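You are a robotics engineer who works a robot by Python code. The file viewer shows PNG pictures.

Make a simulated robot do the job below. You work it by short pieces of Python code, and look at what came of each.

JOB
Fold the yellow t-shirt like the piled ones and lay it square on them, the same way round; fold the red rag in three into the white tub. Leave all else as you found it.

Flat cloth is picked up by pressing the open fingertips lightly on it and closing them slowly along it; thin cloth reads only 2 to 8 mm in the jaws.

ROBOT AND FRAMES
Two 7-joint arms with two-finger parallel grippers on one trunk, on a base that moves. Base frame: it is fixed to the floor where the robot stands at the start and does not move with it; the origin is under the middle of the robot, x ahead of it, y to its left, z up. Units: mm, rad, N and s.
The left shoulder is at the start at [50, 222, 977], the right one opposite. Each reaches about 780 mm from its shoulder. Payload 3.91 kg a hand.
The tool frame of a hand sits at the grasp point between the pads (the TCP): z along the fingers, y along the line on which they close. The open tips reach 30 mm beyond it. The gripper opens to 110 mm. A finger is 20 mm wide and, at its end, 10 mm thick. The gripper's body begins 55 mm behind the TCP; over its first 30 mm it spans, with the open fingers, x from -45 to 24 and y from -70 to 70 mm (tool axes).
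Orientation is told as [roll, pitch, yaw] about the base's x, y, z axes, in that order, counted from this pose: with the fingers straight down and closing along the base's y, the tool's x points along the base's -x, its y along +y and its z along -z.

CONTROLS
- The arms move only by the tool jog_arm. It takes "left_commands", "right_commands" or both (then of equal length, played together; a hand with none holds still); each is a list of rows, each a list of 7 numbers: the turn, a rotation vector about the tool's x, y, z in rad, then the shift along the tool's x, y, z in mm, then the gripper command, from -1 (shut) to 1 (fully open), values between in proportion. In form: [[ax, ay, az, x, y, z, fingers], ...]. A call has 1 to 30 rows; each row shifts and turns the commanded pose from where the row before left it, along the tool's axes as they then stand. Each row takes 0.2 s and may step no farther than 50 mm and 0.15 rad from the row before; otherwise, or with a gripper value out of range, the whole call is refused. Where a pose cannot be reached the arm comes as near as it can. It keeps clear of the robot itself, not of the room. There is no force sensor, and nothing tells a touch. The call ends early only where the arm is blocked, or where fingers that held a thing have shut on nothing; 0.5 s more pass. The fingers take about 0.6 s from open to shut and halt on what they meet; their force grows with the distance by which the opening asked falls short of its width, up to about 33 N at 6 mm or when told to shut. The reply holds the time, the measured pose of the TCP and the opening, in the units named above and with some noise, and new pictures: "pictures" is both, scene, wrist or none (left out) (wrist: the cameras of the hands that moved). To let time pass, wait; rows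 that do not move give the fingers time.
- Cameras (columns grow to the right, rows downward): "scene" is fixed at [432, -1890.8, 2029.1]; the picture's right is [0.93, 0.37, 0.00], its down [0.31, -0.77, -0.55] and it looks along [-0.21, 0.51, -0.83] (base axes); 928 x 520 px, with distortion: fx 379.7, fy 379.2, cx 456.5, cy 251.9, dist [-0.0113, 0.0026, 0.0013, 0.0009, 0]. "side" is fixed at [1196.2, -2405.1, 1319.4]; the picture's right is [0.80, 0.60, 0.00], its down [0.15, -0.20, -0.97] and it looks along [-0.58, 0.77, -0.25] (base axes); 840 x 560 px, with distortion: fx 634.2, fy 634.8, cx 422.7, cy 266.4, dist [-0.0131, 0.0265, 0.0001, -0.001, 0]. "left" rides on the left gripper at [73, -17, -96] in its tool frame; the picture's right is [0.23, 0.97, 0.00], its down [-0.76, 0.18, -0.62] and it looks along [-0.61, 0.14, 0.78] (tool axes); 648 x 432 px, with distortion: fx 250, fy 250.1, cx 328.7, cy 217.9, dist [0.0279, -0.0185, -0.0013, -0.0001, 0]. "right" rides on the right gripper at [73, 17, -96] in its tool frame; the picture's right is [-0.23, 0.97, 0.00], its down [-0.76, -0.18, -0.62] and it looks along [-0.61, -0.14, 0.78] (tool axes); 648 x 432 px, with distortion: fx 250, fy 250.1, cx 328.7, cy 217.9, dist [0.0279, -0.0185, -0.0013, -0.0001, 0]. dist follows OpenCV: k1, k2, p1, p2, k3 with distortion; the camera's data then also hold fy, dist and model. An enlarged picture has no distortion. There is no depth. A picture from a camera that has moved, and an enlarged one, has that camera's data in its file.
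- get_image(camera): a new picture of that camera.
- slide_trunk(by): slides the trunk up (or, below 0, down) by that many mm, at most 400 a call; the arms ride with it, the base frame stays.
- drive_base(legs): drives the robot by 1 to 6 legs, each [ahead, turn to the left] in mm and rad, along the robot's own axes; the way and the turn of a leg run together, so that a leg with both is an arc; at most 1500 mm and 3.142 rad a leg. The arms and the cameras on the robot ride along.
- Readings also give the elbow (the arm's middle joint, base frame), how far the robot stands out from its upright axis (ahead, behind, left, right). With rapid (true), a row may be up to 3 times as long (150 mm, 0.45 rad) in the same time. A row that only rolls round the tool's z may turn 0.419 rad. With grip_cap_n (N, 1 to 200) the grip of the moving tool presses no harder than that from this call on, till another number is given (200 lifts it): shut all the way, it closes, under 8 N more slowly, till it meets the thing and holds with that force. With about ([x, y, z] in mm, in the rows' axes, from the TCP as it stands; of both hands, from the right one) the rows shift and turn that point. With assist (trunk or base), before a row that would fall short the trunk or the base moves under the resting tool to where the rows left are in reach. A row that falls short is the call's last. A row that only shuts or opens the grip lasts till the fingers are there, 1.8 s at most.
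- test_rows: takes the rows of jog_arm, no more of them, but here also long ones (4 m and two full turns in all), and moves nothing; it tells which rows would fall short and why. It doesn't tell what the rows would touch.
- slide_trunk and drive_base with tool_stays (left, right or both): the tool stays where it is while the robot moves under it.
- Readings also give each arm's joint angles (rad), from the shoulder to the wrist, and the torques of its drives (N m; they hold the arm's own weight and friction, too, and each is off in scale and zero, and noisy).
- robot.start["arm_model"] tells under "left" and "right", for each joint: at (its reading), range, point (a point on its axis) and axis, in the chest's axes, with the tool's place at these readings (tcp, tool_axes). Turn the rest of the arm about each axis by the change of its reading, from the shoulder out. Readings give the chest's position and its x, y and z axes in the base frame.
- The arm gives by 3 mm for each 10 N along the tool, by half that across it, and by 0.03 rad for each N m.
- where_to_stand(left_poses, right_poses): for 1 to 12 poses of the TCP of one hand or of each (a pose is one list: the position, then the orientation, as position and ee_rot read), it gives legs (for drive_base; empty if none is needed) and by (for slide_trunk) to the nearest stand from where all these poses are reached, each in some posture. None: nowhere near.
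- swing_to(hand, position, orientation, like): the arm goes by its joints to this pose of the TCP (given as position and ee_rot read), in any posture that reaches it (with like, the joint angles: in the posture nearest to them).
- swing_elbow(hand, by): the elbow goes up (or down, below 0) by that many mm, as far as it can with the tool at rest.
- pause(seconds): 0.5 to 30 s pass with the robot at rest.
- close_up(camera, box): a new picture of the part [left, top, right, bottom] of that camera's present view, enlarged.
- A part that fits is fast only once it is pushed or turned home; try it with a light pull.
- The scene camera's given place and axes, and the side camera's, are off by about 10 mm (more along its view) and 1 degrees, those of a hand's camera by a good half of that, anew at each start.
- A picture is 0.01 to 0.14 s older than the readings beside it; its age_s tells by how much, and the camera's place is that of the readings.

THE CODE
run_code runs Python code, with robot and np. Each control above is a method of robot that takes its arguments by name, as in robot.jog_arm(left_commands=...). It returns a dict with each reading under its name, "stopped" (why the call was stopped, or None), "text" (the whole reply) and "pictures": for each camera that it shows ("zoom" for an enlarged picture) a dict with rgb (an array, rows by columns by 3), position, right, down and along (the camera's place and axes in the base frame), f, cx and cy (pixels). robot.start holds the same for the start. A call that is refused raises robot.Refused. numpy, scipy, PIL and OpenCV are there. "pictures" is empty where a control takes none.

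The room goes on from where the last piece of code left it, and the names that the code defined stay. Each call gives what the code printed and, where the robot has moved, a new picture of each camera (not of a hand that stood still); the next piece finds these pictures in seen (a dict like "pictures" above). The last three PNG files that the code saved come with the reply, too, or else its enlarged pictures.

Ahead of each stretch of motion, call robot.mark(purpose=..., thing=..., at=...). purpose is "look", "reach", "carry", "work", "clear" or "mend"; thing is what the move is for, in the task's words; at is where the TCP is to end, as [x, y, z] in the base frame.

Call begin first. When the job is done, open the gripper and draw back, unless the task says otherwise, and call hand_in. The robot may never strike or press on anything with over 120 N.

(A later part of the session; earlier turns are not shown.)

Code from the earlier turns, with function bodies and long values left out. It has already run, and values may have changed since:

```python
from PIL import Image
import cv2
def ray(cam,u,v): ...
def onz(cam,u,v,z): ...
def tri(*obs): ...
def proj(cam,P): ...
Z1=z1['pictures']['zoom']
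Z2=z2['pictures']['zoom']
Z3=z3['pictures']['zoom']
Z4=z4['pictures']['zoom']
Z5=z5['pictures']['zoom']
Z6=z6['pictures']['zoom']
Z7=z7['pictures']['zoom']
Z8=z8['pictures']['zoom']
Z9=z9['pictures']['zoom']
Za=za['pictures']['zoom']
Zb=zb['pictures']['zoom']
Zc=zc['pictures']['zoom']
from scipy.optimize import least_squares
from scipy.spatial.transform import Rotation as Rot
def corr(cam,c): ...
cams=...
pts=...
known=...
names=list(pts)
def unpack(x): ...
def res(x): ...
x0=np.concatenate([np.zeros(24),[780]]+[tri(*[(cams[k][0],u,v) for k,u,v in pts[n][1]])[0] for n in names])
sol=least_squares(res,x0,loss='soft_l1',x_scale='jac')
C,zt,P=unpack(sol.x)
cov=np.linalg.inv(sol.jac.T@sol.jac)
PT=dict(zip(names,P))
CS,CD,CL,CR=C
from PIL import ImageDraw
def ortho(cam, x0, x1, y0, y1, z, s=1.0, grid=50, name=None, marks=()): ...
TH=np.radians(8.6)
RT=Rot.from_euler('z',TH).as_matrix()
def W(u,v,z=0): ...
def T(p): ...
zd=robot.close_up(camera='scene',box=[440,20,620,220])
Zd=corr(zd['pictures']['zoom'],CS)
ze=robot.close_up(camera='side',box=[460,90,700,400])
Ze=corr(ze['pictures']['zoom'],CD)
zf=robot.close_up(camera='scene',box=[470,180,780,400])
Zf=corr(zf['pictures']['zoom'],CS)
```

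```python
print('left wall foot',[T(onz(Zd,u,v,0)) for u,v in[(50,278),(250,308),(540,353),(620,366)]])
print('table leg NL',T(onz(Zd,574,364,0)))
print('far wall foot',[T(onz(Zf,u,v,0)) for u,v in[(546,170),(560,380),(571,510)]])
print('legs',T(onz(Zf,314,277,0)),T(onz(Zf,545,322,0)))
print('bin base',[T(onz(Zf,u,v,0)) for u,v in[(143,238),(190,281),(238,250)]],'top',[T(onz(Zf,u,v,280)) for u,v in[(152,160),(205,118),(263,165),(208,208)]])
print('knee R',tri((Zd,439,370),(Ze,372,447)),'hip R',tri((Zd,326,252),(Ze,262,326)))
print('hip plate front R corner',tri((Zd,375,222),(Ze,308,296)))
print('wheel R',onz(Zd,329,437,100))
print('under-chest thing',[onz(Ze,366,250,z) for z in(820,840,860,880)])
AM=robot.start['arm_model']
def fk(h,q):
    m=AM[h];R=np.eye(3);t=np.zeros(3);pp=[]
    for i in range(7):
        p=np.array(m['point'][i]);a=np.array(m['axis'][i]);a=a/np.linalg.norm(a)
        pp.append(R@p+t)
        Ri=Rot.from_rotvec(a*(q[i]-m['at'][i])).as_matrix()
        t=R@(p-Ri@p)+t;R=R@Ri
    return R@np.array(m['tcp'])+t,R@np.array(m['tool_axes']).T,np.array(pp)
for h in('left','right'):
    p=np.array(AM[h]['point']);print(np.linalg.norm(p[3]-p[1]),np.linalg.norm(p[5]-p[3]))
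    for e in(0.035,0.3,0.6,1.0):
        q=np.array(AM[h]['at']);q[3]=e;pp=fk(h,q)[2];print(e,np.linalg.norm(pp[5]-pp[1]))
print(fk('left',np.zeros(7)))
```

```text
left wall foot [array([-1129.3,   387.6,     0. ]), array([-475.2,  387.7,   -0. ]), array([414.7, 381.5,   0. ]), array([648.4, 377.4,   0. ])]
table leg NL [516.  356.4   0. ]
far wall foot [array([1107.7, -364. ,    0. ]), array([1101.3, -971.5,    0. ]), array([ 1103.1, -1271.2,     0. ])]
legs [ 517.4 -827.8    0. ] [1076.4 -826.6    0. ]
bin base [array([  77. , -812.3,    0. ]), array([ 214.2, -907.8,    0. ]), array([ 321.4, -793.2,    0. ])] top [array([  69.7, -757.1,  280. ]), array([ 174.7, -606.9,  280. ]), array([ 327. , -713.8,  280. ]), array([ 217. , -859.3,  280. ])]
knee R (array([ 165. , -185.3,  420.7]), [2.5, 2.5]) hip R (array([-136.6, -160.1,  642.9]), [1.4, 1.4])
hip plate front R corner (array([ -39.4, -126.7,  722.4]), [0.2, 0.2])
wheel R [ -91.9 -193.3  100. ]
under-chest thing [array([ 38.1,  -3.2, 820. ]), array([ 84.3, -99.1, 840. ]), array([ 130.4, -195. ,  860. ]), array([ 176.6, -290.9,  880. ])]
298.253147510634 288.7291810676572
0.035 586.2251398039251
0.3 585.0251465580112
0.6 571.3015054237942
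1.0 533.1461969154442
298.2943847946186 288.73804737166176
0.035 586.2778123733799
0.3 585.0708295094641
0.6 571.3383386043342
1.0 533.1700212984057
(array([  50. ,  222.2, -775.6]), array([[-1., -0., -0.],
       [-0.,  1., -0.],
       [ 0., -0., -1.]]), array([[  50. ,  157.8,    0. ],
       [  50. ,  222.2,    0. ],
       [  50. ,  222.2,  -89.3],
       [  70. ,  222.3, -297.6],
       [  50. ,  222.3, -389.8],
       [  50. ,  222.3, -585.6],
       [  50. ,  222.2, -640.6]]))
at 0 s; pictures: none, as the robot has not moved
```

```python
R0_=np.diag([-1.,1,-1])
def Rof(e):return Rot.from_euler('xyz',e).as_matrix()@R0_
def Eof(R):return Rot.from_matrix(R@R0_.T).as_euler('xyz')
def ori(yaw,lean=0,tip=0):
    # yaw (deg) in table frame; lean about tool y (deg, + : fingers point toward tool +x); tip about tool x
    return Rot.from_euler('z',TH+np.radians(yaw)).as_matrix()@R0_@Rot.from_euler('y',lean,degrees=True).as_matrix()@Rot.from_euler('x',tip,degrees=True).as_matrix()
r=robot.test_rows(left_commands=[[0,0,-1.0,-100,-200,150,1]],right_commands=[[0,0,1.0,-100,-100,100,1]])
print(r)
def chestR(st):return np.array(st['chest axes']).T
def jac(h,q):
    m=AM[h];R=np.eye(3);t=np.zeros(3);pp=[];aa=[]
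    for i in range(7):
        p=np.array(m['point'][i]);a=np.array(m['axis'][i]);a=a/np.linalg.norm(a)
        pp.append(R@p+t);aa.append(R@a)
        Ri=Rot.from_rotvec(a*(q[i]-m['at'][i])).as_matrix()
        t=R@(p-Ri@p)+t;R=R@Ri
    P=R@np.array(m['tcp'])+t;pp=np.array(pp);aa=np.array(aa)
    return P,R@np.array(m['tool_axes']).T,pp,np.vstack([np.cross(aa,P-pp).T,aa.T*200])
def ik(h,q,P,R,it=40):
    q=np.array(q,float);rg=np.array(AM[h]['range'])
    for _ in range(it):
        p,r,pp,J=jac(h,q);e=np.r_[P-p,200*Rot.from_matrix(R@r.T).as_rotvec()]
        if np.linalg.norm(e)<0.3:break
        free=np.ones(7)
        for _2 in range(4):
            Jf=J*free;dq=Jf.T@np.linalg.solve(Jf@Jf.T+25*np.eye(6),e)
            dq*=min(1,0.2/np.abs(dq).max())
            bad=((q+dq<rg[:,0]+.02)&(dq<0))|((q+dq>rg[:,1]-.02)&(dq>0))
            if not bad.any():break
            free[bad]=0
        q=np.clip(q+dq,rg[:,0],rg[:,1])
    return q,np.linalg.norm(e),pp
def stand(u,v,hd,z=976.8):return W(u,v,z),Rot.from_euler('z',TH+np.radians(hd)).as_matrix()
def sim(h,q,st,poses,n=8,show=True):
    c,Rc=st;p,r,_,_=jac(h,q);p=Rc@p+c;r=Rc@r
    for P,R in poses:
        rv=Rot.from_matrix(R@r.T).as_rotvec();me=0;mv=-1e9
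        for s in np.linspace(0,1,n+1)[1:]:
            q,e,pp=ik(h,q,Rc.T@(p+(P-p)*s-c),Rc.T@Rot.from_rotvec(rv*s).as_matrix()@r);me=max(me,e);mv=max(mv,T(Rc@pp[3]+c)[1])
        p,r=P,R
        if show:print(h[0],T(P),'err %.1f'%me,'q',' '.join('%.2f'%a for a in q),'elbow',T(Rc@pp[3]+c),'maxv %.0f'%mv)
    return q
qL0=np.array(AM['left']['at']);qR0=np.array(AM['right']['at'])
st=stand(110,-8,0)
for y0,y1 in((-59,-121),):
    q=sim('left',qL0,st,[(W(556,174,900),ori(y0)),(W(556,174,829),ori(y0)),(W(426,174,850),ori(y0)),(W(567,174,960),ori(-90)),(W(705,174,840),ori(y1))])
for y in(90,-90):
    q=sim('right',qR0,st,[(W(630,-148,900),ori(y)),(W(630,-148,829),ori(y)),(W(500,-148,850),ori(y)),(W(630,-148,840),ori(y))])
```

```text
{'stopped': None, 'text': 'left hand would fall short: row 1 (row 1: joint 2, 6 at its end (1 is at the shoulder); short by 237.0 mm and 0.873 rad; another posture of the arm reaches the last pose; with assist the robot looks for a place from which the rows are in reach)', 'left hand would fall short': 'row 1 (row 1: joint 2, 6 at its end (1 is at the shoulder); short by 237.0 mm and 0.873 rad; another posture of the arm reaches the last pose; with assist the robot looks for a place from which the rows are in reach)', 'pictures': {}}
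l [556. 174. 900.] err 82.1 q 2.32 -0.35 2.45 1.37 0.83 1.54 1.53 elbow [ 378.6  124.6 1158.9] maxv 129
l [556. 174. 829.] err 87.1 q 2.18 -0.35 2.45 1.43 0.93 1.40 1.43 elbow [ 401.9  124.6 1126.5] maxv 125
l [426. 174. 850.] err 109.1 q 2.62 -0.35 2.45 2.29 1.03 1.14 0.82 elbow [ 316.1  124.6 1214.6] maxv 125
l [567. 174. 960.] err 109.1 q 2.39 -0.35 2.45 1.21 0.76 1.67 1.11 elbow [ 365.5  124.6 1173.5] maxv 125
l [705. 174. 840.] err 61.5 q 1.99 -0.35 2.46 0.86 0.78 1.35 0.80 elbow [ 425.1  123.  1078.7] maxv 125
r [ 630. -148.  900.] err 180.1 q 1.70 0.75 -1.44 1.69 -1.49 1.74 -2.95 elbow [ 394.5 -414.5  980.2] maxv -330
r [ 630. -148.  829.] err 206.1 q 2.23 0.39 -2.39 1.93 -1.65 0.86 -2.95 elbow [ 391.7 -329.3 1136.5] maxv -329
r [ 500. -148.  850.] err 200.6 q 1.57 0.63 -1.34 2.14 -1.56 1.84 -2.95 elbow [ 411.4 -390.8  981. ] maxv -332
r [ 630. -148.  840.] err 140.2 q 2.24 0.39 -2.37 1.94 -1.64 0.88 -2.95 elbow [ 388.2 -331.3 1140.1] maxv -331
r [ 630. -148.  900.] err 0.0 q 2.04 0.43 -1.97 1.30 -1.11 1.52 -0.80 elbow [ 411.5 -336.5 1096.9] maxv -330
r [ 630. -148.  829.] err 0.1 q 1.94 0.44 -2.02 1.37 -1.18 1.37 -0.76 elbow [ 421.2 -341.3 1068.5] maxv -338
r [ 500. -148.  850.] err 0.0 q 2.14 0.66 -2.03 1.98 -1.19 1.33 -0.41 elbow [ 372.  -399.5 1100.9] maxv -351
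r [ 630. -148.  840.] err 0.0 q 1.96 0.44 -2.02 1.36 -1.17 1.39 -0.76 elbow [ 419.6 -340.9 1073.3] maxv -341
at 0 s; pictures: scene, side
```

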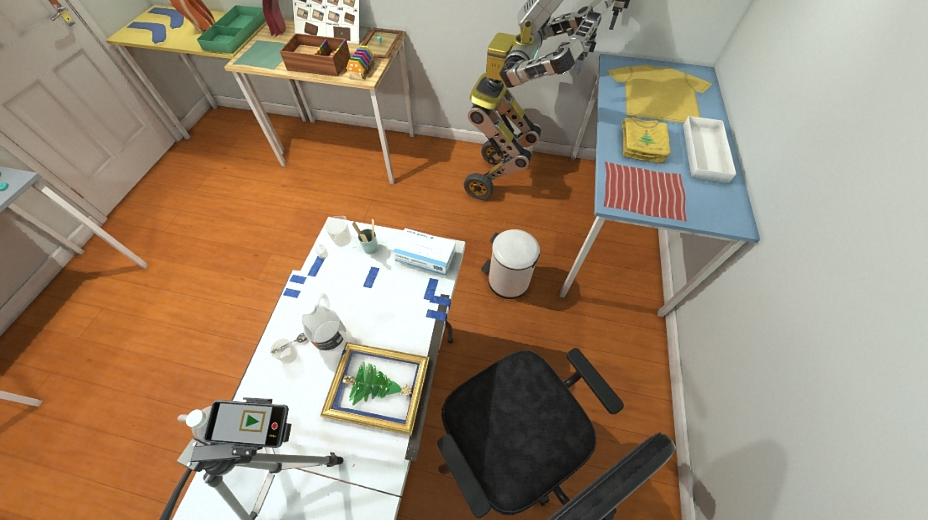

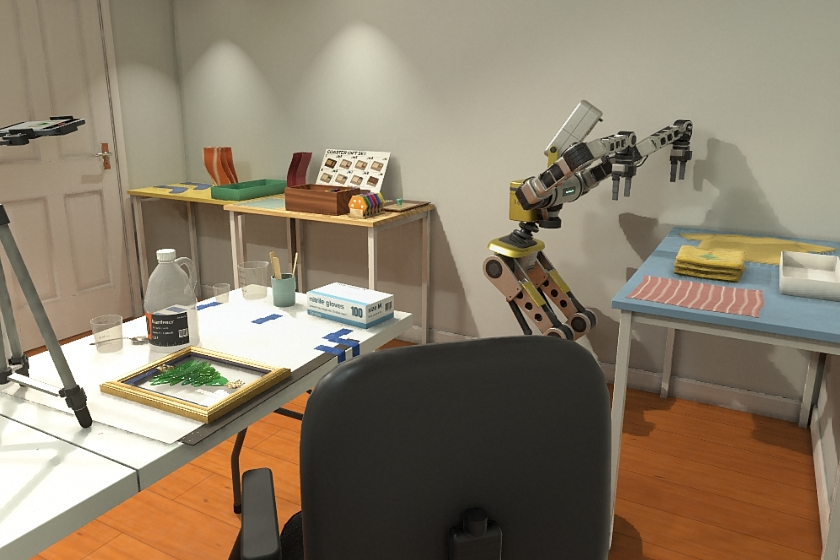

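```python
qn=np.array([0.4,0.15,0,1.3,0,1.57,0])
def seed(h,st,P,R,swiv=0.0):
    c,Rc=st;best=None
    for q7 in(-2,0,2):
        q=qn.copy();q[6]=q7
        # find the sign of joint 6 that points the tool down
        q,e,pp=ik(h,q,Rc.T@(P-c),Rc.T@R,it=100)
        s=e+10*np.linalg.norm((q-qn)[:6])
        if best is None or s<best[0]:best=(s,q)
    return best[1]
print(fk('left',qn)[:2],fk('right',qn)[:2])
for h in('left','right'):
    q=qn.copy();q[5]=-1.57;print(h,fk(h,q)[:2])
```

```text
(array([447.2, 253.8, -58.4]), array([[ 1. , -0.1, -0.1],
       [ 0. ,  1. , -0.1],
       [ 0.1,  0.1,  1. ]])) (array([ 447.2, -253.7,  -58.5]), array([[ 1. ,  0.1, -0.1],
       [-0. ,  1. ,  0.1],
       [ 0.1, -0.1,  1. ]]))
left (array([ 494.6,  308.5, -431.5]), array([[-1. , -0.1,  0.1],
       [-0. ,  1. ,  0.1],
       [-0.1,  0.1, -1. ]]))
right (array([ 494.6, -308.4, -431.6]), array([[-1. ,  0.1,  0.1],
       [ 0. ,  1. , -0.1],
       [-0.1, -0.1, -1. ]]))
at 0 s; pictures: none, as the robot has not moved
```

```python
ZC={}
for h in('left','right'):
    P,R,pp,J=jac(h,np.zeros(7));ZC[h]=np.round(J[3:].T/200);print(h,ZC[h].tolist())
def rv(a,t):return Rot.from_rotvec(np.array(a)*t).as_matrix()
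Uv=np.array([20,0,-297.6]);Fv=np.array([-20,0,-288.0])
def aik(h,P,R,phi):
    # chest axes; phi 0: elbow down, +90: elbow outward. returns [(q,elbow)] for the wrist branches q6<0,q6>0
    A=ZC[h];sg=1 if h=='left' else -1;S=np.array([50,sg*222.2,0]);w=P-190*R[:,2]-S;d=np.linalg.norm(w)
    lu,lf=np.linalg.norm(Uv),np.linalg.norm(Fv);c=(d*d-lu*lu-lf*lf)/(2*lu*lf)
    if abs(c)>1:return None
    q4=np.arccos(c)+np.arctan2(20,297.6)+np.arctan2(20,288)
    n=w/d;dn=np.array([0,0,-1.]);dn=dn-n*(dn@n);dn/=np.linalg.norm(dn);out=np.cross(n,dn)*sg
    a=(lu*lu-lf*lf+d*d)/(2*d);r=np.sqrt(max(lu*lu-a*a,1e-6))
    e=a*n+r*(np.cos(phi)*dn+np.sin(phi)*out)
    R4=rv(A[3],q4);w0=Uv+R4@Fv
    def fr(x,y):
        x=x/np.linalg.norm(x);y=y-x*(x@y);y/=np.linalg.norm(y);return np.stack([x,y,np.cross(x,y)],1)
    Ru=fr(w,e)@fr(w0,Uv).T
    y,x,z=Rot.from_matrix(Ru).as_euler('YXZ');rg=np.array(AM[h]['range'])
    cands=[]
    for (y_,x_,z_) in((y,x,z),(y+np.pi,np.pi-x,z+np.pi)):
        q=np.array([y_*A[0][1],x_*A[1][0],z_*A[2][2]]);mid=rg[:3].mean(1);q=(q-mid+np.pi)%(2*np.pi)-np.pi+mid
        cands.append((np.minimum(q-rg[:3,0],rg[:3,1]-q).min(),q))
    q3=max(cands,key=lambda t:t[0])[1]
    Rw=(Ru@R4).T@R@R0_.T
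    a_,b_,c_=Rot.from_matrix(Rw).as_euler('ZYZ');res=[]
    for (a1,b1,c1) in((a_,b_,c_),(a_+np.pi,-b_,c_+np.pi)):
        q=np.r_[q3,q4,a1*A[4][2],b1*A[5][1],c1*A[6][2]];q[4:]=(q[4:]+np.pi)%(2*np.pi)-np.pi;res.append(q)
    res.sort(key=lambda q:q[5])
    return res,e+S
def marg(h,q):
    rg=np.array(AM[h]['range']);m=np.minimum(q-rg[:,0],rg[:,1]-q);return m.min(),m.argmin()+1
def swiv(h,q):
    P,R,pp=fk(h,q);sg=1 if h=='left' else -1;S=pp[1];n=pp[5]-S;n/=np.linalg.norm(n);dn=np.array([0,0,-1.]);dn=dn-n*(dn@n);dn/=np.linalg.norm(dn);out=np.cross(n,dn)*sg
    e=pp[3]-S;return np.arctan2(e@out,e@dn)
for h,q in(('left',qL0),('right',qR0)):
    P,R,_=fk(h,q);ph=swiv(h,q);s,e=aik(h,P,R,ph);print(h,np.degrees(ph),e,[np.round(a,2).tolist() for a in s])
def spans(ok,ph):
    out=[];s=None
    for i,o in enumerate(list(ok)+[False]):
        if o and s is None:s=i
        if not o and s is not None:out.append((int(ph[s]),int(ph[i-1])));s=None
    return out
def feas(h,st,P,R,lab=''):
    c,Rc=st;ph=np.arange(-180,180,5);ok=[[],[]];safe=[]
    for p in ph:
        r=aik(h,Rc.T@(P-c),Rc.T@R,np.radians(p))
        if r is None:print(h[0],lab,T(P),'OUT OF REACH');return
        e=T(Rc@r[1]+c);safe.append(e[1]<335 and (e[2]>890 or e[0]<400))
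        for b in(0,1):ok[b].append(marg(h,r[0][b])[0]>0.05)
    print(h[0],lab,T(P),'q4 %.2f'%r[0][0][3],'neg',spans(ok[0],ph),'pos',spans(ok[1],ph),'room',spans(safe,ph))
for zc in(1130,1220):
    print('--- chest',zc)
    st=stand(160,-24,-8.6,zc)
    for P,y in(((556,174,829),-59),((440,174,900),-59),((567,174,970),-90),((705,174,840),-121)):feas('left',st,W(*P),ori(y))
    for P,y in(((630,-148,829),90),((500,-148,870),90),((630,-148,840),90)):feas('right',st,W(*P),ori(y))
    st=stand(350,-30,10,zc)
    for P,y in(((902,174,829),-121),((760,174,970),-90),((616,174,840),-59)):feas('left',st,W(*P),ori(y))
    for P,y in(((822,-148,829),90),((697,-148,840),90)):feas('right',st,W(*P),ori(y))
    st=stand(370,-20,30,zc)
    for P in((588,-145,829),(588,80,1000),(588,290,845)):feas('left',st,W(*P),ori(0))
    for P in((738,-145,829),(738,80,1000),(738,290,845)):feas('right',st,W(*P),ori(180))
```

```text
left [[0.0, -1.0, 0.0], [1.0, 0.0, -0.0], [0.0, 0.0, 1.0], [0.0, -1.0, 0.0], [0.0, 0.0, 1.0], [0.0, -1.0, 0.0], [0.0, 0.0, 1.0]]
right [[0.0, -1.0, 0.0], [-1.0, 0.0, 0.0], [-0.0, 0.0, -1.0], [0.0, -1.0, -0.0], [-0.0, 0.0, -1.0], [-0.0, -1.0, -0.0], [-0.0, 0.0, -1.0]]
left -94.95550687024566 [297.1 136.4 143.3] [[2.09, -0.36, 1.45, 1.37, -2.01, -1.94, -1.13], [2.09, -0.36, 1.45, 1.37, 1.13, 1.94, 2.01]]
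right 107.66983433954712 [ 280.1 -313.   166.7] [[2.2, 0.38, -1.55, 1.74, 2.19, -1.71, 1.42], [2.2, 0.38, -1.55, 1.74, -0.95, 1.71, -1.72]]
--- chest 1130
l  [556. 174. 829.] q4 2.07 neg [(50, 120), (130, 140)] pos [(120, 120), (130, 135)] room [(-180, 35), (140, 175)]
l  [440. 174. 900.] q4 2.58 neg [] pos [] room [(-180, 30), (145, 175)]
l  [567. 174. 970.] q4 2.10 neg [(70, 140)] pos [(70, 140)] room [(-180, 35), (145, 175)]
l  [705. 174. 840.] q4 1.40 neg [(-40, -35), (35, 130)] pos [(-40, -35), (35, 130)] room [(-180, 60), (120, 175)]
r  [ 630. -148.  829.] q4 1.37 neg [(30, 140)] pos [(30, 140)] room [(-180, 175)]
r  [ 500. -148.  870.] q4 2.01 neg [(60, 145)] pos [(60, 145)] room [(-180, 175)]
r  [ 630. -148.  840.] q4 1.39 neg [(35, 145)] pos [(35, 145)] room [(-180, 175)]
l  [902. 174. 829.] q4 0.82 neg [(-25, 140)] pos [(-25, -20), (20, 140)] room [(-180, 175)]
l  [760. 174. 970.] q4 1.77 neg [(70, 140)] pos [(70, 140)] room [(-180, 40), (140, 175)]
l  [616. 174. 840.] q4 2.30 neg [(55, 130)] pos [(80, 130)] room [(-180, -40), (145, 175)]
r  [ 822. -148.  829.] q4 1.73 neg [(45, 130)] pos [(45, 130)] room [(-180, -30), (30, 175)]
r  [ 697. -148.  840.] q4 2.23 neg [(55, 125)] pos [(55, 65)] room [(-180, -40), (40, 175)]
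l  [ 588. -145.  829.] q4 1.48 neg [] pos [] room [(-180, 175)]
l  [ 588.   80. 1000.] q4 2.15 neg [(75, 165)] pos [(75, 175)] room [(-180, 60), (125, 175)]
l  [588. 290. 845.] q4 2.15 neg [(55, 130)] pos [(55, 130)] room [(-180, -40), (-10, 25), (165, 175)]
r  [ 738. -145.  829.] q4 2.42 neg [(55, 155)] pos [(55, 155)] room [(-180, -45), (45, 175)]
r  [ 738.   80. 1000.] q4 2.01 neg [(75, 150)] pos [(75, 150)] room [(-180, 175)]
r  [738. 290. 845.] q4 1.01 neg [(20, 145)] pos [(20, 145)] room [(-180, 175)]
--- chest 1220
l  [556. 174. 829.] q4 1.90 neg [(-25, -15), (15, 125)] pos [(-25, -25), (25, 55), (110, 125)] room [(-180, 40), (140, 175)]
l  [440. 174. 900.] q4 2.45 neg [(50, 115), (135, 145)] pos [(75, 115), (135, 145)] room [(-180, 30), (145, 175)]
l  [567. 174. 970.] q4 2.08 neg [(60, 140)] pos [(60, 140)] room [(-180, 35), (145, 175)]
l  [705. 174. 840.] q4 1.24 neg [(-135, -130), (-45, 135)] pos [(-135, -130), (-45, -25), (25, 135)] room [(-180, 175)]
r  [ 630. -148.  829.] q4 1.19 neg [(-15, 140)] pos [(25, 140)] room [(-180, 175)]
r  [ 500. -148.  870.] q4 1.89 neg [(35, 135)] pos [(35, 100)] room [(-180, 175)]
r  [ 630. -148.  840.] q4 1.22 neg [(-15, 140)] pos [(25, 140)] room [(-180, 175)]
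l  [902. 174. 829.] q4 0.49 neg [(-40, 140)] pos [(-40, -25), (25, 140)] room [(-180, 175)]
l  [760. 174. 970.] q4 1.76 neg [(55, 140)] pos [(55, 140)] room [(-180, 40), (135, 175)]
l  [616. 174. 840.] q4 2.13 neg [(-25, -25), (25, 125)] pos [(-25, -25), (25, 45), (85, 125)] room [(-180, 30), (140, 175)]
r  [ 822. -148.  829.] q4 1.57 neg [(-25, 135)] pos [(-25, -25), (25, 135)] room [(-180, 175)]
r  [ 697. -148.  840.] q4 2.07 neg [(25, 125)] pos [(25, 75)] room [(-180, 175)]
l  [ 588. -145.  829.] q4 1.31 neg [] pos [] room [(-180, 175)]
l  [ 588.   80. 1000.] q4 2.16 neg [(65, 165)] pos [(65, 165)] room [(-180, 55), (120, 175)]
l  [588. 290. 845.] q4 1.99 neg [(30, 130)] pos [(35, 130)] room [(-180, 30), (170, 175)]
r  [ 738. -145.  829.] q4 2.22 neg [(10, 120)] pos [(25, 120)] room [(-180, 175)]
r  [ 738.   80. 1000.] q4 2.03 neg [(65, 145)] pos [(65, 145)] room [(-180, 175)]
r  [738. 290. 845.] q4 0.80 neg [(20, 135)] pos [(25, 135)] room [(-180, 175)]
at 0 s; pictures: none, as the robot has not moved
```

```python
zc=1200
st1=stand(150,-175,8,zc)
for P,y in(((556,174,829),-59),((440,174,900),-59),((567,174,960),-90),((705,174,840),-121)):feas('left',st1,W(*P),ori(y))
for P,y in(((630,-148,829),-90),((500,-148,870),-90),((630,-148,840),-90)):feas('right',st1,W(*P),ori(y))
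st=stand(350,-147,8,zc)
for P,y in(((902,174,829),-121),((760,174,970),-90),((616,174,840),-59)):feas('left',st,W(*P),ori(y))
for P,y in(((822,-148,829),-90),((697,-148,840),-90)):feas('right',st,W(*P),ori(y))
print('half fold')
for hd in(8,-8):
  st=stand(350,-147,hd,zc)
  for P in((588,-145,829),(588,-300,1000),(588,70,845)):feas('left',st,W(*P),ori(0))
  for P in((738,-145,829),(738,-300,1000),(738,70,845)):feas('right',st,W(*P),ori(0))
print('swing')
c,Rc=st1
for Pt in((556,174,900),(556,100,950),(640,100,900)):
  for ph in(0,20,45,70,100):
    s,e=aik('left',Rc.T@(W(*Pt)-c),Rc.T@ori(-59),np.radians(ph))
    for b in(0,1):
        q1=s[b]
        if marg('left',q1)[0]<0:continue
        a=fk('left',qL0)[0];bb=fk('left',q1)[0];dv=0;mv=-1e9
        for t in np.linspace(0,1,21):
            p,_,pp=fk('left',qL0+(q1-qL0)*t);tt=np.clip((p-a)@(bb-a)/((bb-a)@(bb-a)),0,1);dv=max(dv,np.linalg.norm(p-a-tt*(bb-a)));mv=max(mv,T(Rc@p+c)[1],T(Rc@pp[3]+c)[1])
        print(Pt,ph,b,np.round(q1,2).tolist(),'dev %.0f maxv %.0f'%(dv,mv))
```

```text
l  [556. 174. 829.] q4 1.56 neg [(-135, -135), (-35, 130)] pos [(-135, -135), (-35, -20), (20, 130)] room [(-180, 175)]
l  [440. 174. 900.] q4 2.14 neg [(55, 150)] pos [(55, 150)] room [(-180, 80), (120, 175)]
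l  [567. 174. 960.] q4 1.69 neg [(55, 135)] pos [(55, 135)] room [(-180, 175)]
l  [705. 174. 840.] q4 0.53 neg [(-140, 140)] pos [(-140, -20), (20, 140)] room [(-180, 175)]
r  [ 630. -148.  829.] q4 1.24 neg [(-10, 140)] pos [(20, 140)] room [(-180, 175)]
r  [ 500. -148.  870.] q4 1.84 neg [(40, 45), (110, 130)] pos [(40, 145)] room [(-180, 175)]
r  [ 630. -148.  840.] q4 1.26 neg [(-10, 140)] pos [(20, 140)] room [(-180, 175)]
l  [902. 174. 829.] q4 0.60 neg [(-140, 140)] pos [(-140, -20), (20, 140)] room [(-180, 175)]
l  [760. 174. 970.] q4 1.76 neg [(60, 135)] pos [(60, 135)] room [(-180, 85), (95, 175)]
l  [616. 174. 840.] q4 2.15 neg [(35, 120), (150, 150)] pos [(35, 90), (150, 150)] room [(-180, 70), (135, 175)]
r  [ 822. -148.  829.] q4 1.36 neg [(-15, 140)] pos [(20, 140)] room [(-180, 175)]
r  [ 697. -148.  840.] q4 1.87 neg [(30, 50), (110, 140)] pos [(30, 140)] room [(-180, 175)]
half fold
l  [ 588. -145.  829.] q4 1.95 neg [(30, 135)] pos [(30, 135)] room [(-180, 175)]
l  [ 588. -300. 1000.] q4 1.59 neg [] pos [] room [(-180, 175)]
l  [588.  70. 845.] q4 2.30 neg [(40, 120)] pos [(40, 120)] room [(-180, 175)]
r  [ 738. -145.  829.] q4 1.70 neg [(20, 140)] pos [(20, 140)] room [(-180, 175)]
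r  [ 738. -300. 1000.] q4 2.15 neg [(65, 130)] pos [(65, 130)] room [(-180, 175)]
r  [738.  70. 845.] q4 0.81 neg [] pos [] room [(-180, 175)]
l  [ 588. -145.  829.] q4 2.13 neg [(-30, -30), (30, 140)] pos [(-30, -30), (30, 140)] room [(-180, 175)]
l  [ 588. -300. 1000.] q4 1.78 neg [(65, 145)] pos [(65, 145)] room [(-180, 175)]
l  [588.  70. 845.] q4 2.48 neg [] pos [] room [(-180, 80), (105, 175)]
r  [ 738. -145.  829.] q4 1.42 neg [(-5, 145)] pos [(20, 145)] room [(-180, 175)]
r  [ 738. -300. 1000.] q4 1.88 neg [(65, 145)] pos [(65, 145)] room [(-180, 175)]
r  [738.  70. 845.] OUT OF REACH
swing
(556, 174, 900) 45 0 [0.56, 0.64, -0.43, 1.68, 0.81, -1.92, -0.73] dev 330 maxv 491
(556, 174, 900) 45 1 [0.56, 0.64, -0.43, 1.68, -2.33, 1.92, 2.41] dev 245 maxv 311
(556, 174, 900) 70 0 [0.84, 0.89, -0.93, 1.68, 1.14, -1.65, -0.54] dev 394 maxv 478
(556, 174, 900) 70 1 [0.84, 0.89, -0.93, 1.68, -2.0, 1.65, 2.6] dev 309 maxv 327
(556, 174, 900) 100 0 [1.47, 0.97, -1.8, 1.68, 1.48, -1.27, -0.44] dev 514 maxv 434
(556, 174, 900) 100 1 [1.47, 0.97, -1.8, 1.68, -1.66, 1.27, 2.7] dev 428 maxv 334
(556, 100, 950) 70 0 [1.03, 0.8, -1.06, 1.8, 1.23, -1.75, -0.29] dev 430 maxv 466
(556, 100, 950) 70 1 [1.03, 0.8, -1.06, 1.8, -1.91, 1.75, 2.85] dev 333 maxv 320
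(556, 100, 950) 100 0 [1.63, 0.85, -1.84, 1.8, 1.55, -1.34, -0.22] dev 553 maxv 426
(556, 100, 950) 100 1 [1.63, 0.85, -1.84, 1.8, -1.59, 1.34, 2.92] dev 450 maxv 327
(640, 100, 900) 20 0 [0.73, 0.18, -0.31, 1.32, 0.37, -1.98, -0.9] dev 303 maxv 450
(640, 100, 900) 20 1 [0.73, 0.18, -0.31, 1.32, -2.77, 1.98, 2.24] dev 251 maxv 294
(640, 100, 900) 45 0 [0.86, 0.41, -0.7, 1.32, 0.79, -1.83, -0.66] dev 350 maxv 451
(640, 100, 900) 45 1 [0.86, 0.41, -0.7, 1.32, -2.35, 1.83, 2.48] dev 276 maxv 307
(640, 100, 900) 70 0 [1.1, 0.57, -1.16, 1.32, 1.16, -1.6, -0.5] dev 416 maxv 442
(640, 100, 900) 70 1 [1.1, 0.57, -1.16, 1.32, -1.98, 1.6, 2.64] dev 340 maxv 318
(640, 100, 900) 100 0 [1.48, 0.6, -1.79, 1.32, 1.56, -1.28, -0.44] dev 512 maxv 411
(640, 100, 900) 100 1 [1.48, 0.6, -1.79, 1.32, -1.58, 1.28, 2.71] dev 436 maxv 323
at 0 s; pictures: none, as the robot has not moved
```

```python
def quick(h,st,P,R,phis=np.radians([45,60,75,90,105,120,135])):
    # number of outward elbow places that keep joints 1-3,4,6 and the wall free
    c,Rc=st;sg=1 if h=='left' else -1;S=np.array([50,sg*222.2,0]);Rl=Rc.T@R;w=Rc.T@(P-c)-190*Rl[:,2]-S;d=np.linalg.norm(w)
    if d>576 or d<245:return 0
    lu,lf=298.3,288.7;n=w/d;dn=np.array([0,0,-1.]);dn=dn-n*(dn@n);dn/=np.linalg.norm(dn);out=np.cross(n,dn)*sg
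    a=(lu*lu-lf*lf+d*d)/(2*d);r=np.sqrt(lu*lu-a*a)
    E=a*n+r*(np.cos(phis)[:,None]*dn+np.sin(phis)[:,None]*out)
    ok=(sg*E[:,1]/lu>np.sin(-0.27))&(np.arccos(((w-E)@Rl[:,2])/lf)<1.9)
    Ew=((E+S)@Rc.T+c)@RT
    ok&=(Ew[:,1]<335)
    return int(ok.sum())
def phase(st,PL,PR):return min([quick('left',st,W(*p),ori(0)) for p in PL]+[quick('right',st,W(*p),ori(0)) for p in PR])
def hds(u,v,z,PL,PR,m=3):
    H=np.arange(-60,61,5);return spans([phase(stand(u,v,h,z),PL,PR)>=m for h in H],H)
D=130;d=170
for z in(1150,):
 for u in(300,340,380):
  for v in(-220,-170,-120):
    print(z,u,v,'far',hds(u,v,z,[(1032-D,174,829),(889-D,174,960),(746-D,174,840)],[(952-D,-148,829),(827-D,-148,840)]),
     'hem',hds(u,v,z,[(718-D,-135,829),(718-D,-75-d,1000)],[(868-D,-135,829),(868-D,-75-d,1000)]),
     'end',hds(u,v,z,[(718-D,85-d,1000),(718-D,295-d,829)],[(868-D,85-d,1000),(868-D,295-d,829)]),
     'pile',hds(u,v,z,[(755,-480,1130),(755,-275,900)],[(605,-480,1130),(605,-275,900)]))
```

```text
1150 300 -220 far [] hem [(0, 20)] end [(40, 50)] pile [(-35, -25)]
1150 300 -170 far [] hem [(-10, 10)] end [(30, 40)] pile [(-40, -35)]
1150 300 -120 far [] hem [(-15, 0)] end [(20, 30)] pile [(-50, -45)]
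1150 340 -220 far [(0, 5)] hem [(-5, 20)] end [(35, 55)] pile [(-35, -25)]
1150 340 -170 far [(-5, 5)] hem [(-10, 10)] end [(30, 45)] pile [(-45, -35)]
1150 340 -120 far [] hem [(-20, 0)] end [(25, 35)] pile [(-55, -40)]
1150 380 -220 far [(-5, 15)] hem [(0, 20)] end [(35, 60)] pile [(-40, -25)]
1150 380 -170 far [(0, 15)] hem [(-10, 5)] end [(30, 50)] pile [(-50, -30)]
1150 380 -120 far [] hem [(-20, -5)] end [(30, 35)] pile [(-60, -40)]
at 0 s; pictures: none, as the robot has not moved
```

```python
S={}
def upd(r,show=True):
    S.update({k:v for k,v in r.items() if k not in('pictures','text')})
    if show:
        x,y,h=S['robot x, y, heading'];print('t',S['t'],'stopped',r.get('stopped'),'base',T([x,y,0])[:2],'hd %.1f'%np.degrees(h-TH),'chest',T(S['chest position']))
        for k in('left','right'):
            R=RT.T@Rof(S[k+'_ee_rot'])
            print(' ',k[0],T(S[k+'_position']),'rpy',np.degrees(Eof(R)),'gap',S[k+'_finger_gap'],'elbow',T(S[k+'_elbow']),'q',' '.join('%.2f'%a for a in S[k+'_joint angles']),'phi %.0f'%np.degrees(swiv(k,S[k+'_joint angles'])))
    return r
def endpose(u,v,h,legs):
    for a,t in legs:
        ch=a if abs(t)<1e-6 else 2*a/t*np.sin(t/2);u+=ch*np.cos(h+t/2);v+=ch*np.sin(h+t/2);h+=t
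    return u,v,h
f=lambda x:np.array(endpose(0,0,-TH,[(50,x[0]),(x[1],0)])[:2])-[150,-208]
x=least_squares(f,[-0.8,200]).x;legs=[[50,float(x[0])],[float(x[1]),0]];print(legs,endpose(0,0,-TH,legs))
robot.mark(purpose='reach',thing='yellow t-shirt',at=W(556,174,829).tolist())
upd(robot.slide_trunk(by=175))
upd(robot.drive_base(legs=legs))
zz=robot.close_up(camera='side',box=[460,60,760,400])
```

```text
[[50, -0.8760831046825397], [211.77629799461883, 0]] (np.float64(150.0), np.float64(-208.0), np.float64(-1.026181420354052))
t 2.7 stopped None base [ 1.8 -0.3] hd -8.5 chest [   0.1   -0.  1152.3]
  l [ 478.6  299.9 1216.7] rpy [ 0.1  0.  -8.8] gap 109.9 elbow [ 314.    90.1 1295. ] q 2.09 -0.36 1.45 1.37 1.13 1.94 2.01 phi -95
  r [ 330.8  -85.6 1178.4] rpy [ 0.   0.1 -8.7] gap 109.9 elbow [ 231.  -351.5 1318. ] q 2.19 0.38 -1.55 1.75 -0.95 1.71 -1.72 phi 108
t 7.0 stopped None base [ 143.9 -211.4] hd -60.2 chest [ 144.9 -208.8 1152.3]
  l [ 677.7 -395.7 1217.1] rpy [  0.1   0.  -60.2] gap 109.9 elbow [ 411.1 -398.  1295. ] q 2.09 -0.36 1.45 1.37 1.13 1.94 2.01 phi -95
  r [ 284.1 -520.4 1179.5] rpy [  0.    0.  -60.1] gap 109.9 elbow [  14.2 -608.  1318. ] q 2.19 0.38 -1.54 1.74 -0.95 1.71 -1.72 phi 107
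at 7 s; pictures: scene, right, left, side, 023_zoom.png
```

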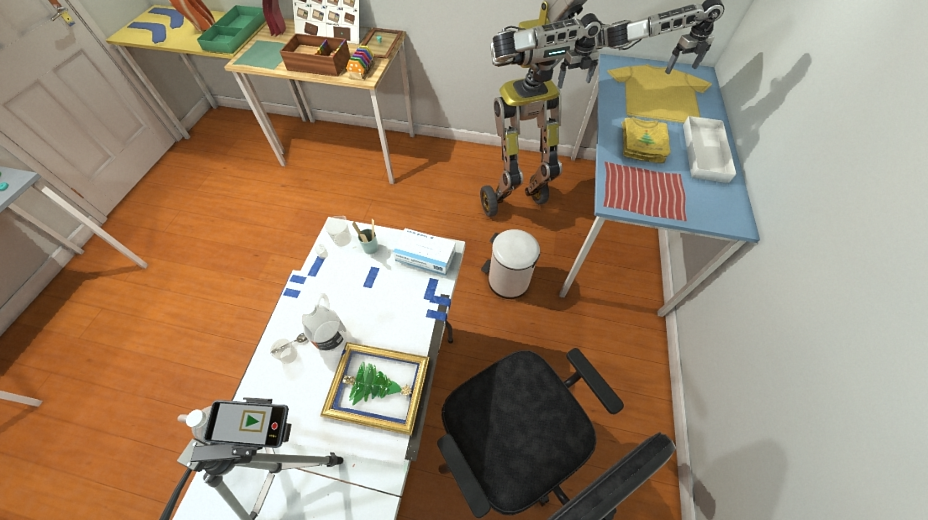

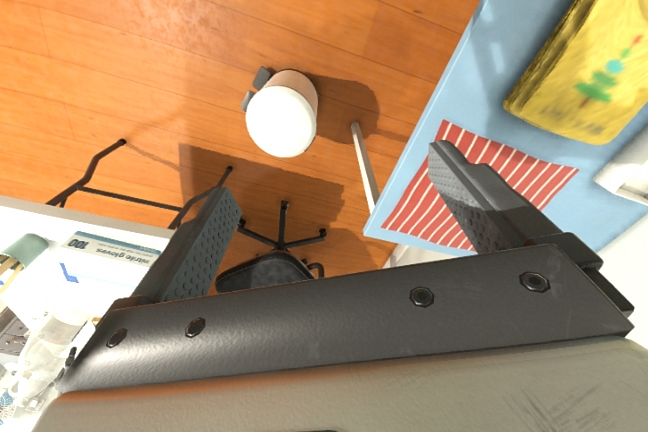

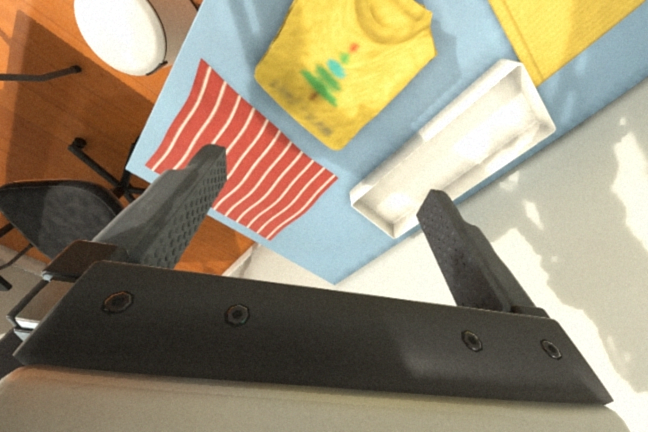

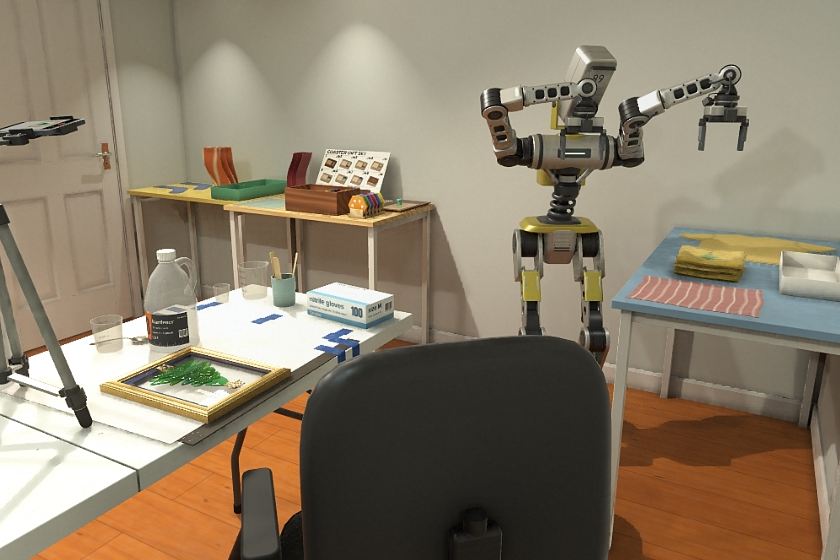

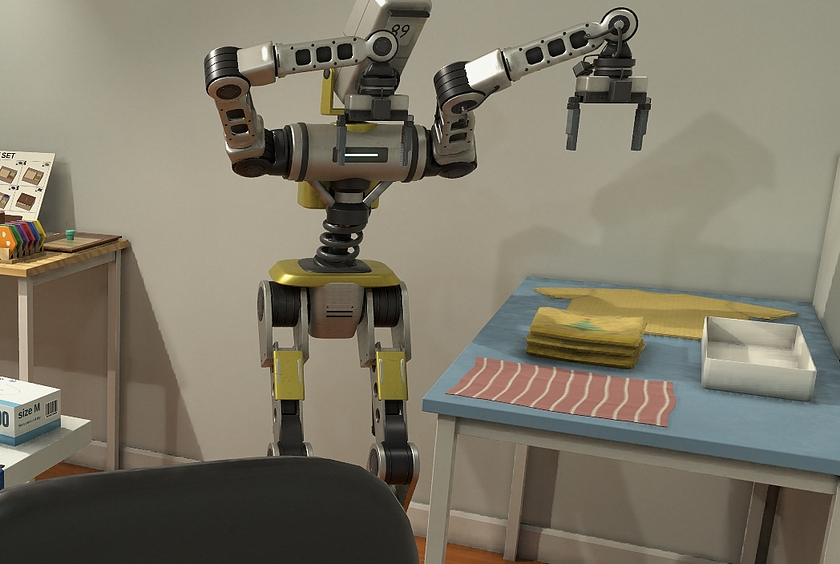

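```python
L1=seen['left'];R1=seen['right']
ZL1=robot.close_up(camera='left',box=[120,0,380,260])['pictures']['zoom']
ZL2=robot.close_up(camera='left',box=[330,0,648,250])['pictures']['zoom']
ZR1=robot.close_up(camera='right',box=[350,10,648,260])['pictures']['zoom']
```

```text
at 7 s; pictures: 025_zoom.png, 026_zoom.png, 027_zoom.png
```

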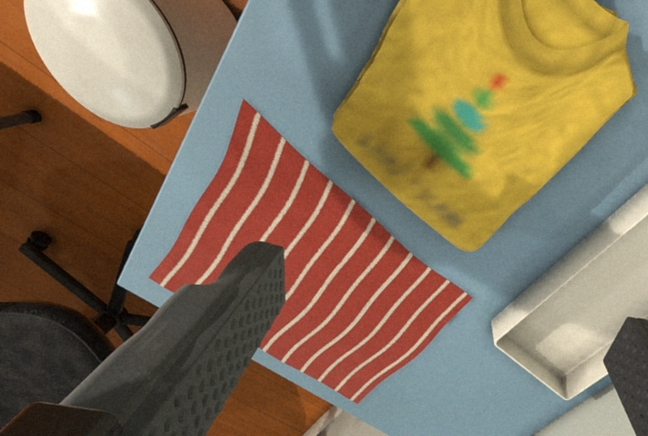

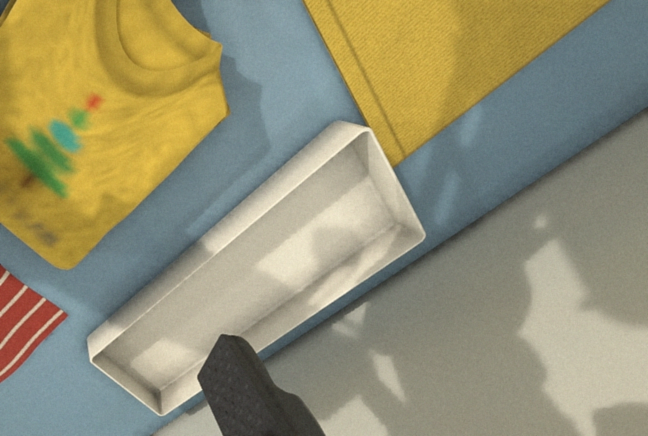

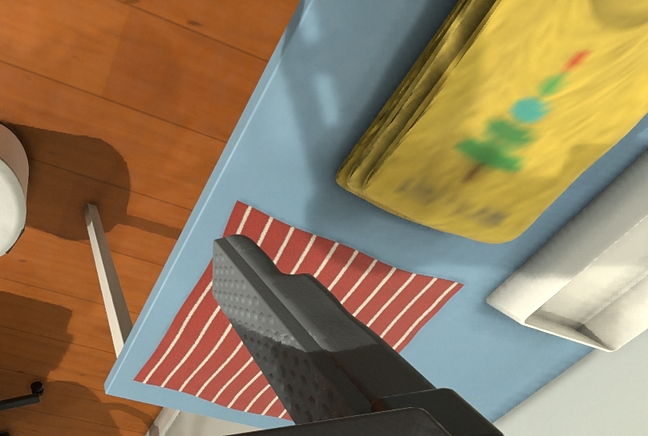

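```python
def corrl(cam,c):
    # correction given in the camera's own axes
    A=np.stack([cam['right'],cam['down'],cam['along']],1)
    return corr(cam,np.r_[A@c[:3],A@c[3:6]])
def cfix(cam,i,Cc=None):
    Cc=C if Cc is None else Cc
    return corr(cam,Cc[i]) if i<2 else corrl(cam,Cc[i])
cams.update({'ZL1':(ZL1,2),'ZL2':(ZL2,2),'ZR1':(ZR1,3),'Zz':(zz['pictures']['zoom'],1)})
pts['ragNL'][1].extend([('ZL1',244,99),('ZR1',237,201)])
pts['ragNR'][1].extend([('ZL1',149,277),('ZR1',134,380)])
pts['ragFL'][1].extend([('ZL1',472,297),('ZR1',464,285)])
pts['ragFR'][1].extend([('ZL1',356,403)])
pts['star'][1].extend([('ZL1',498,81),('ZL2',94,102),('ZR1',578,58)])
pts['tubNL'][1].extend([('ZL2',370,128)])
pts['tubFL'][1].extend([('ZL2',425,236)])
pts['tubNR'][1].extend([('ZL2',91,360),('ZR1',524,321)])
pts['pileFL'][1].extend([('ZL2',228,114)])
def res(x):
    C_,zt,P=unpack(x);r=[]
    cc={k:cfix(c,i,C_) for k,(c,i) in cams.items()}
    for n,p in zip(names,P):
        h,obs=pts[n]
        for k,u,v in obs:r+=list((proj(cc[k],p)[0]-[u,v])/2.0)
        if h is not None:r.append((p[2]-zt-h)/1.5)
    for k,u,v,p in known:r+=list((proj(cc[k],p)[0]-[u,v])/2.0)
    for i in range(4):
        s=1 if i<2 else .55
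        r+=list(C_[i,:3]/(0.012*s))+list(C_[i,3:]/(8*s))
    return np.array(r)
x0=sol.x.copy();x0[12:24]=0
sol=least_squares(res,x0,loss='soft_l1',x_scale='jac');C,zt,P=unpack(sol.x);CS,CD,CL,CR=C
print('zt',zt,'rms',np.sqrt(np.mean(res(sol.x)**2)))
for i in range(4):print(np.degrees(C[i,:3]).round(2),C[i,3:])
PT=dict(zip(names,P))
for n in names:print(n,T(PT[n]))
st1=stand(145,-209,6,1152.3);c,Rc=st1
cN=np.array(S['chest position']);RN=chestR(S)
qL=np.array(S['left_joint angles'])
for Pt,ph in(((556,150,930),60),((556,150,930),75),((600,100,930),50)):
    s,e=aik('left',Rc.T@(W(*Pt)-c),Rc.T@ori(-59),np.radians(ph));q1=s[0];print(Pt,ph,np.round(q1,2).tolist(),marg('left',q1))
    for t in np.linspace(0,1,7):
        p,_,pp=fk('left',qL+(q1-qL)*t);print('   ',T(RN@p+cN),T(RN@pp[3]+cN),'in chest',p)
```

```text
zt 799.26086487903 rms 0.4315185499718829
[-0.5  0.  -0.5] [ 0.  -8.5 -2.9]
[ 0.1 -0.4  0.4] [ 0.3 -0.4  3.6]
[-0.1  0.2  0.2] [-1.9 -2.2  3.8]
[0.  0.5 0.2] [-0.4  0.6  3.9]
slvNT [513.9 213.9 802.9]
hemN [ 614.2 -165.   803.8]
colN [736.9 335.4 802.7]
colF [849.3 334.6 803.7]
shN [642.4 291.2 802.7]
pitN [611.5 126.7 802.4]
slvNB [574.5 114.  804.2]
slvFT [1074.9  213.6  803.5]
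slvFB [1016.5  119.   803.1]
pitF [978.4 127.8 802.3]
shF [947.4 290.2 803.1]
tFL [473.7 394.  797.6]
tFR [ 478.6 -841.9  797.7]
ragNR [ 507.6 -802.7  801.1]
ragFR [ 841.1 -809.3  801.8]
ragNL [ 509.6 -530.3  800.9]
ragFL [ 841.6 -537.4  802. ]
tubNL [ 888.  -180.7  854.2]
tubFL [1042.5 -180.5  854.7]
tubNR [ 888.  -545.2  854.7]
star [ 681.8 -343.   856.3]
trunk [ 681.5 -435.5  854. ]
pileFL [ 778.4 -266.5  856.9]
pileNL [ 583.8 -268.1  854.2]
(556, 150, 930) 60 [0.83, 0.89, -0.65, 1.74, 1.16, -1.91, -0.57] (np.float64(0.09270539657744781), np.int64(6))
    [ 677.5 -395.6 1217.2] [ 411.2 -398.3 1295.1] in chest [427.9 368.   65. ]
    [ 828.7 -245.6 1271.6] [ 478.8 -397.7 1250.2] in chest [373.4 573.9 119.5]
    [ 842.  -157.3 1441.5] [ 535.5 -380.2 1195. ] in chest [303.6 629.5 289.3]
    [ 756.  -273.6 1576.4] [ 579.  -345.6 1137.8] in chest [361.3 496.9 424.2]
    [ 673.6 -506.7 1487.9] [ 609.  -295.4 1086.7] in chest [522.1 309.1 335.7]
    [ 643.4 -599.6 1190.3] [ 626.6 -233.1 1048.9] in chest [587.6 236.5  38.2]
    [ 639.9 -438.4  929.9] [ 633.7 -164.  1030.5] in chest [ 446.3  314.1 -222.2]
(556, 150, 930) 75 [1.08, 1.02, -1.03, 1.74, 1.34, -1.72, -0.5] (np.float64(0.2854448375279899), np.int64(6))
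    [ 677.5 -395.6 1217.2] [ 411.2 -398.3 1295.1] in chest [427.9 368.   65. ]
    [ 821.8 -230.5 1301.2] [ 481.8 -390.9 1263.1] in chest [357.  575.5 149. ]
    [ 803.2 -129.  1493.2] [ 542.  -369.1 1221. ] in chest [259.7 610.  341. ]
    [ 680.3 -251.6 1636.8] [ 589.5 -333.1 1175.1] in chest [304.4 442.3 484.6]
    [ 596.3 -508.4 1538.6] [ 623.6 -283.6 1132.1] in chest [484.9 241.2 386.5]
    [ 605.2 -615.4 1215.7] [ 644.3 -222.2 1098.6] in chest [582.1 195.6  63.6]
    [ 639.9 -438.4  929.9] [ 651.8 -152.6 1081.2] in chest [ 446.3  314.  -222.2]
(600, 100, 930) 50 [0.89, 0.64, -0.64, 1.6, 1.0, -2.0, -0.56] (np.float64(0.00826611662886334), np.int64(6))
    [ 677.5 -395.6 1217.2] [ 411.2 -398.3 1295.1] in chest [427.9 368.   65. ]
    [ 824.6 -266.3 1284.5] [ 466.9 -401.7 1252.8] in chest [389.4 560.  132.3]
    [ 840.1 -208.7 1458.4] [ 514.2 -393.  1201.6] in chest [347.2 602.2 306.2]
    [ 753.7 -340.  1579.4] [ 552.  -371.3 1146.6] in chest [417.7 461.8 427.2]
    [ 660.3 -563.9 1478.2] [ 579.8 -336.5 1092.9] in chest [565. 269. 326.]
    [ 616.6 -647.7 1184.8] [ 598.3 -289.3 1045.8] in chest [615.9 189.3  32.7]
    [ 612.1 -499.   929.9] [ 608.5 -231.9 1010.3] in chest [ 484.8  259.7 -222.2]
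at 7 s; pictures: none, as the robot has not moved
```

```python
Pl=Rc.T@(W(556,140,985)-c);Rl=Rc.T@ori(-59)
s,e=aik('left',Pl,Rl,np.radians(85));q1=s[0];print(np.round(q1,2).tolist(),marg('left',q1))
try:
    r=upd(robot.swing_to(hand='left',position=(RN@Pl+cN).tolist(),orientation=Eof(RN@Rl).tolist(),like=q1.tolist()))
    print(r['text'])
except robot.Refused as ex:print('refused',ex)
```

```text
[1.51, 1.06, -1.42, 1.76, 1.56, -1.67, -0.44] (np.float64(0.33310642580652927), np.int64(6))
t 15.1 stopped None base [ 144.2 -212. ] hd -60.2 chest [ 145.1 -209.  1151.7]
  l [ 631.5 -442.5  985.4] rpy [  -0.1   -0.1 -124.8] gap 109.9 elbow [ 659.9 -157.4 1140. ] q 1.48 1.06 -1.37 1.76 1.55 -1.70 -0.44 phi 84
  r [ 284.3 -520.7 1179.8] rpy [  0.    0.  -60.1] gap 109.9 elbow [  14.2 -608.  1318. ] q 2.19 0.38 -1.54 1.74 -0.95 1.71 -1.72 phi 107
t: 15.1
left_position: [690.6, -343.1, 985.4]
left_ee_rot: [-0.002, -0.002, -2.028]
left_finger_gap: 109.9
left_joint angles: [1.477, 1.058, -1.37, 1.756, 1.55, -1.695, -0.438]
left_joint torques: [8.77, 0.96, 8.32, 0.94, -0.01, -0.15, -0.27]
left_elbow: [676.0, -57.0, 1140.0]
right_position: [359.0, -472.3, 1179.8]
right_ee_rot: [0.0, 0.0, -0.899]
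right_finger_gap: 109.9
right_joint angles: [2.194, 0.377, -1.545, 1.742, -0.951, 1.71, -1.721]
right_joint torques: [15.44, 0.45, 6.75, -3.51, -0.05, -0.12, 0.04]
right_elbow: [105.0, -599.0, 1318.0]
trunk travel left (down, up): [-394.0, 88.0]
robot x, y, heading: [174.3, -188.0, -0.901]
stands out: [510.0, 290.0, 540.0, 370.0]
chest position: [174.7, -185.0, 1151.7]
chest axes: [[0.6236, -0.7818, 0.0001], [0.7818, 0.6236, -0.0001], [0.0, 0.0001, 1.0]]
at 15 s; pictures: scene, left, side
```

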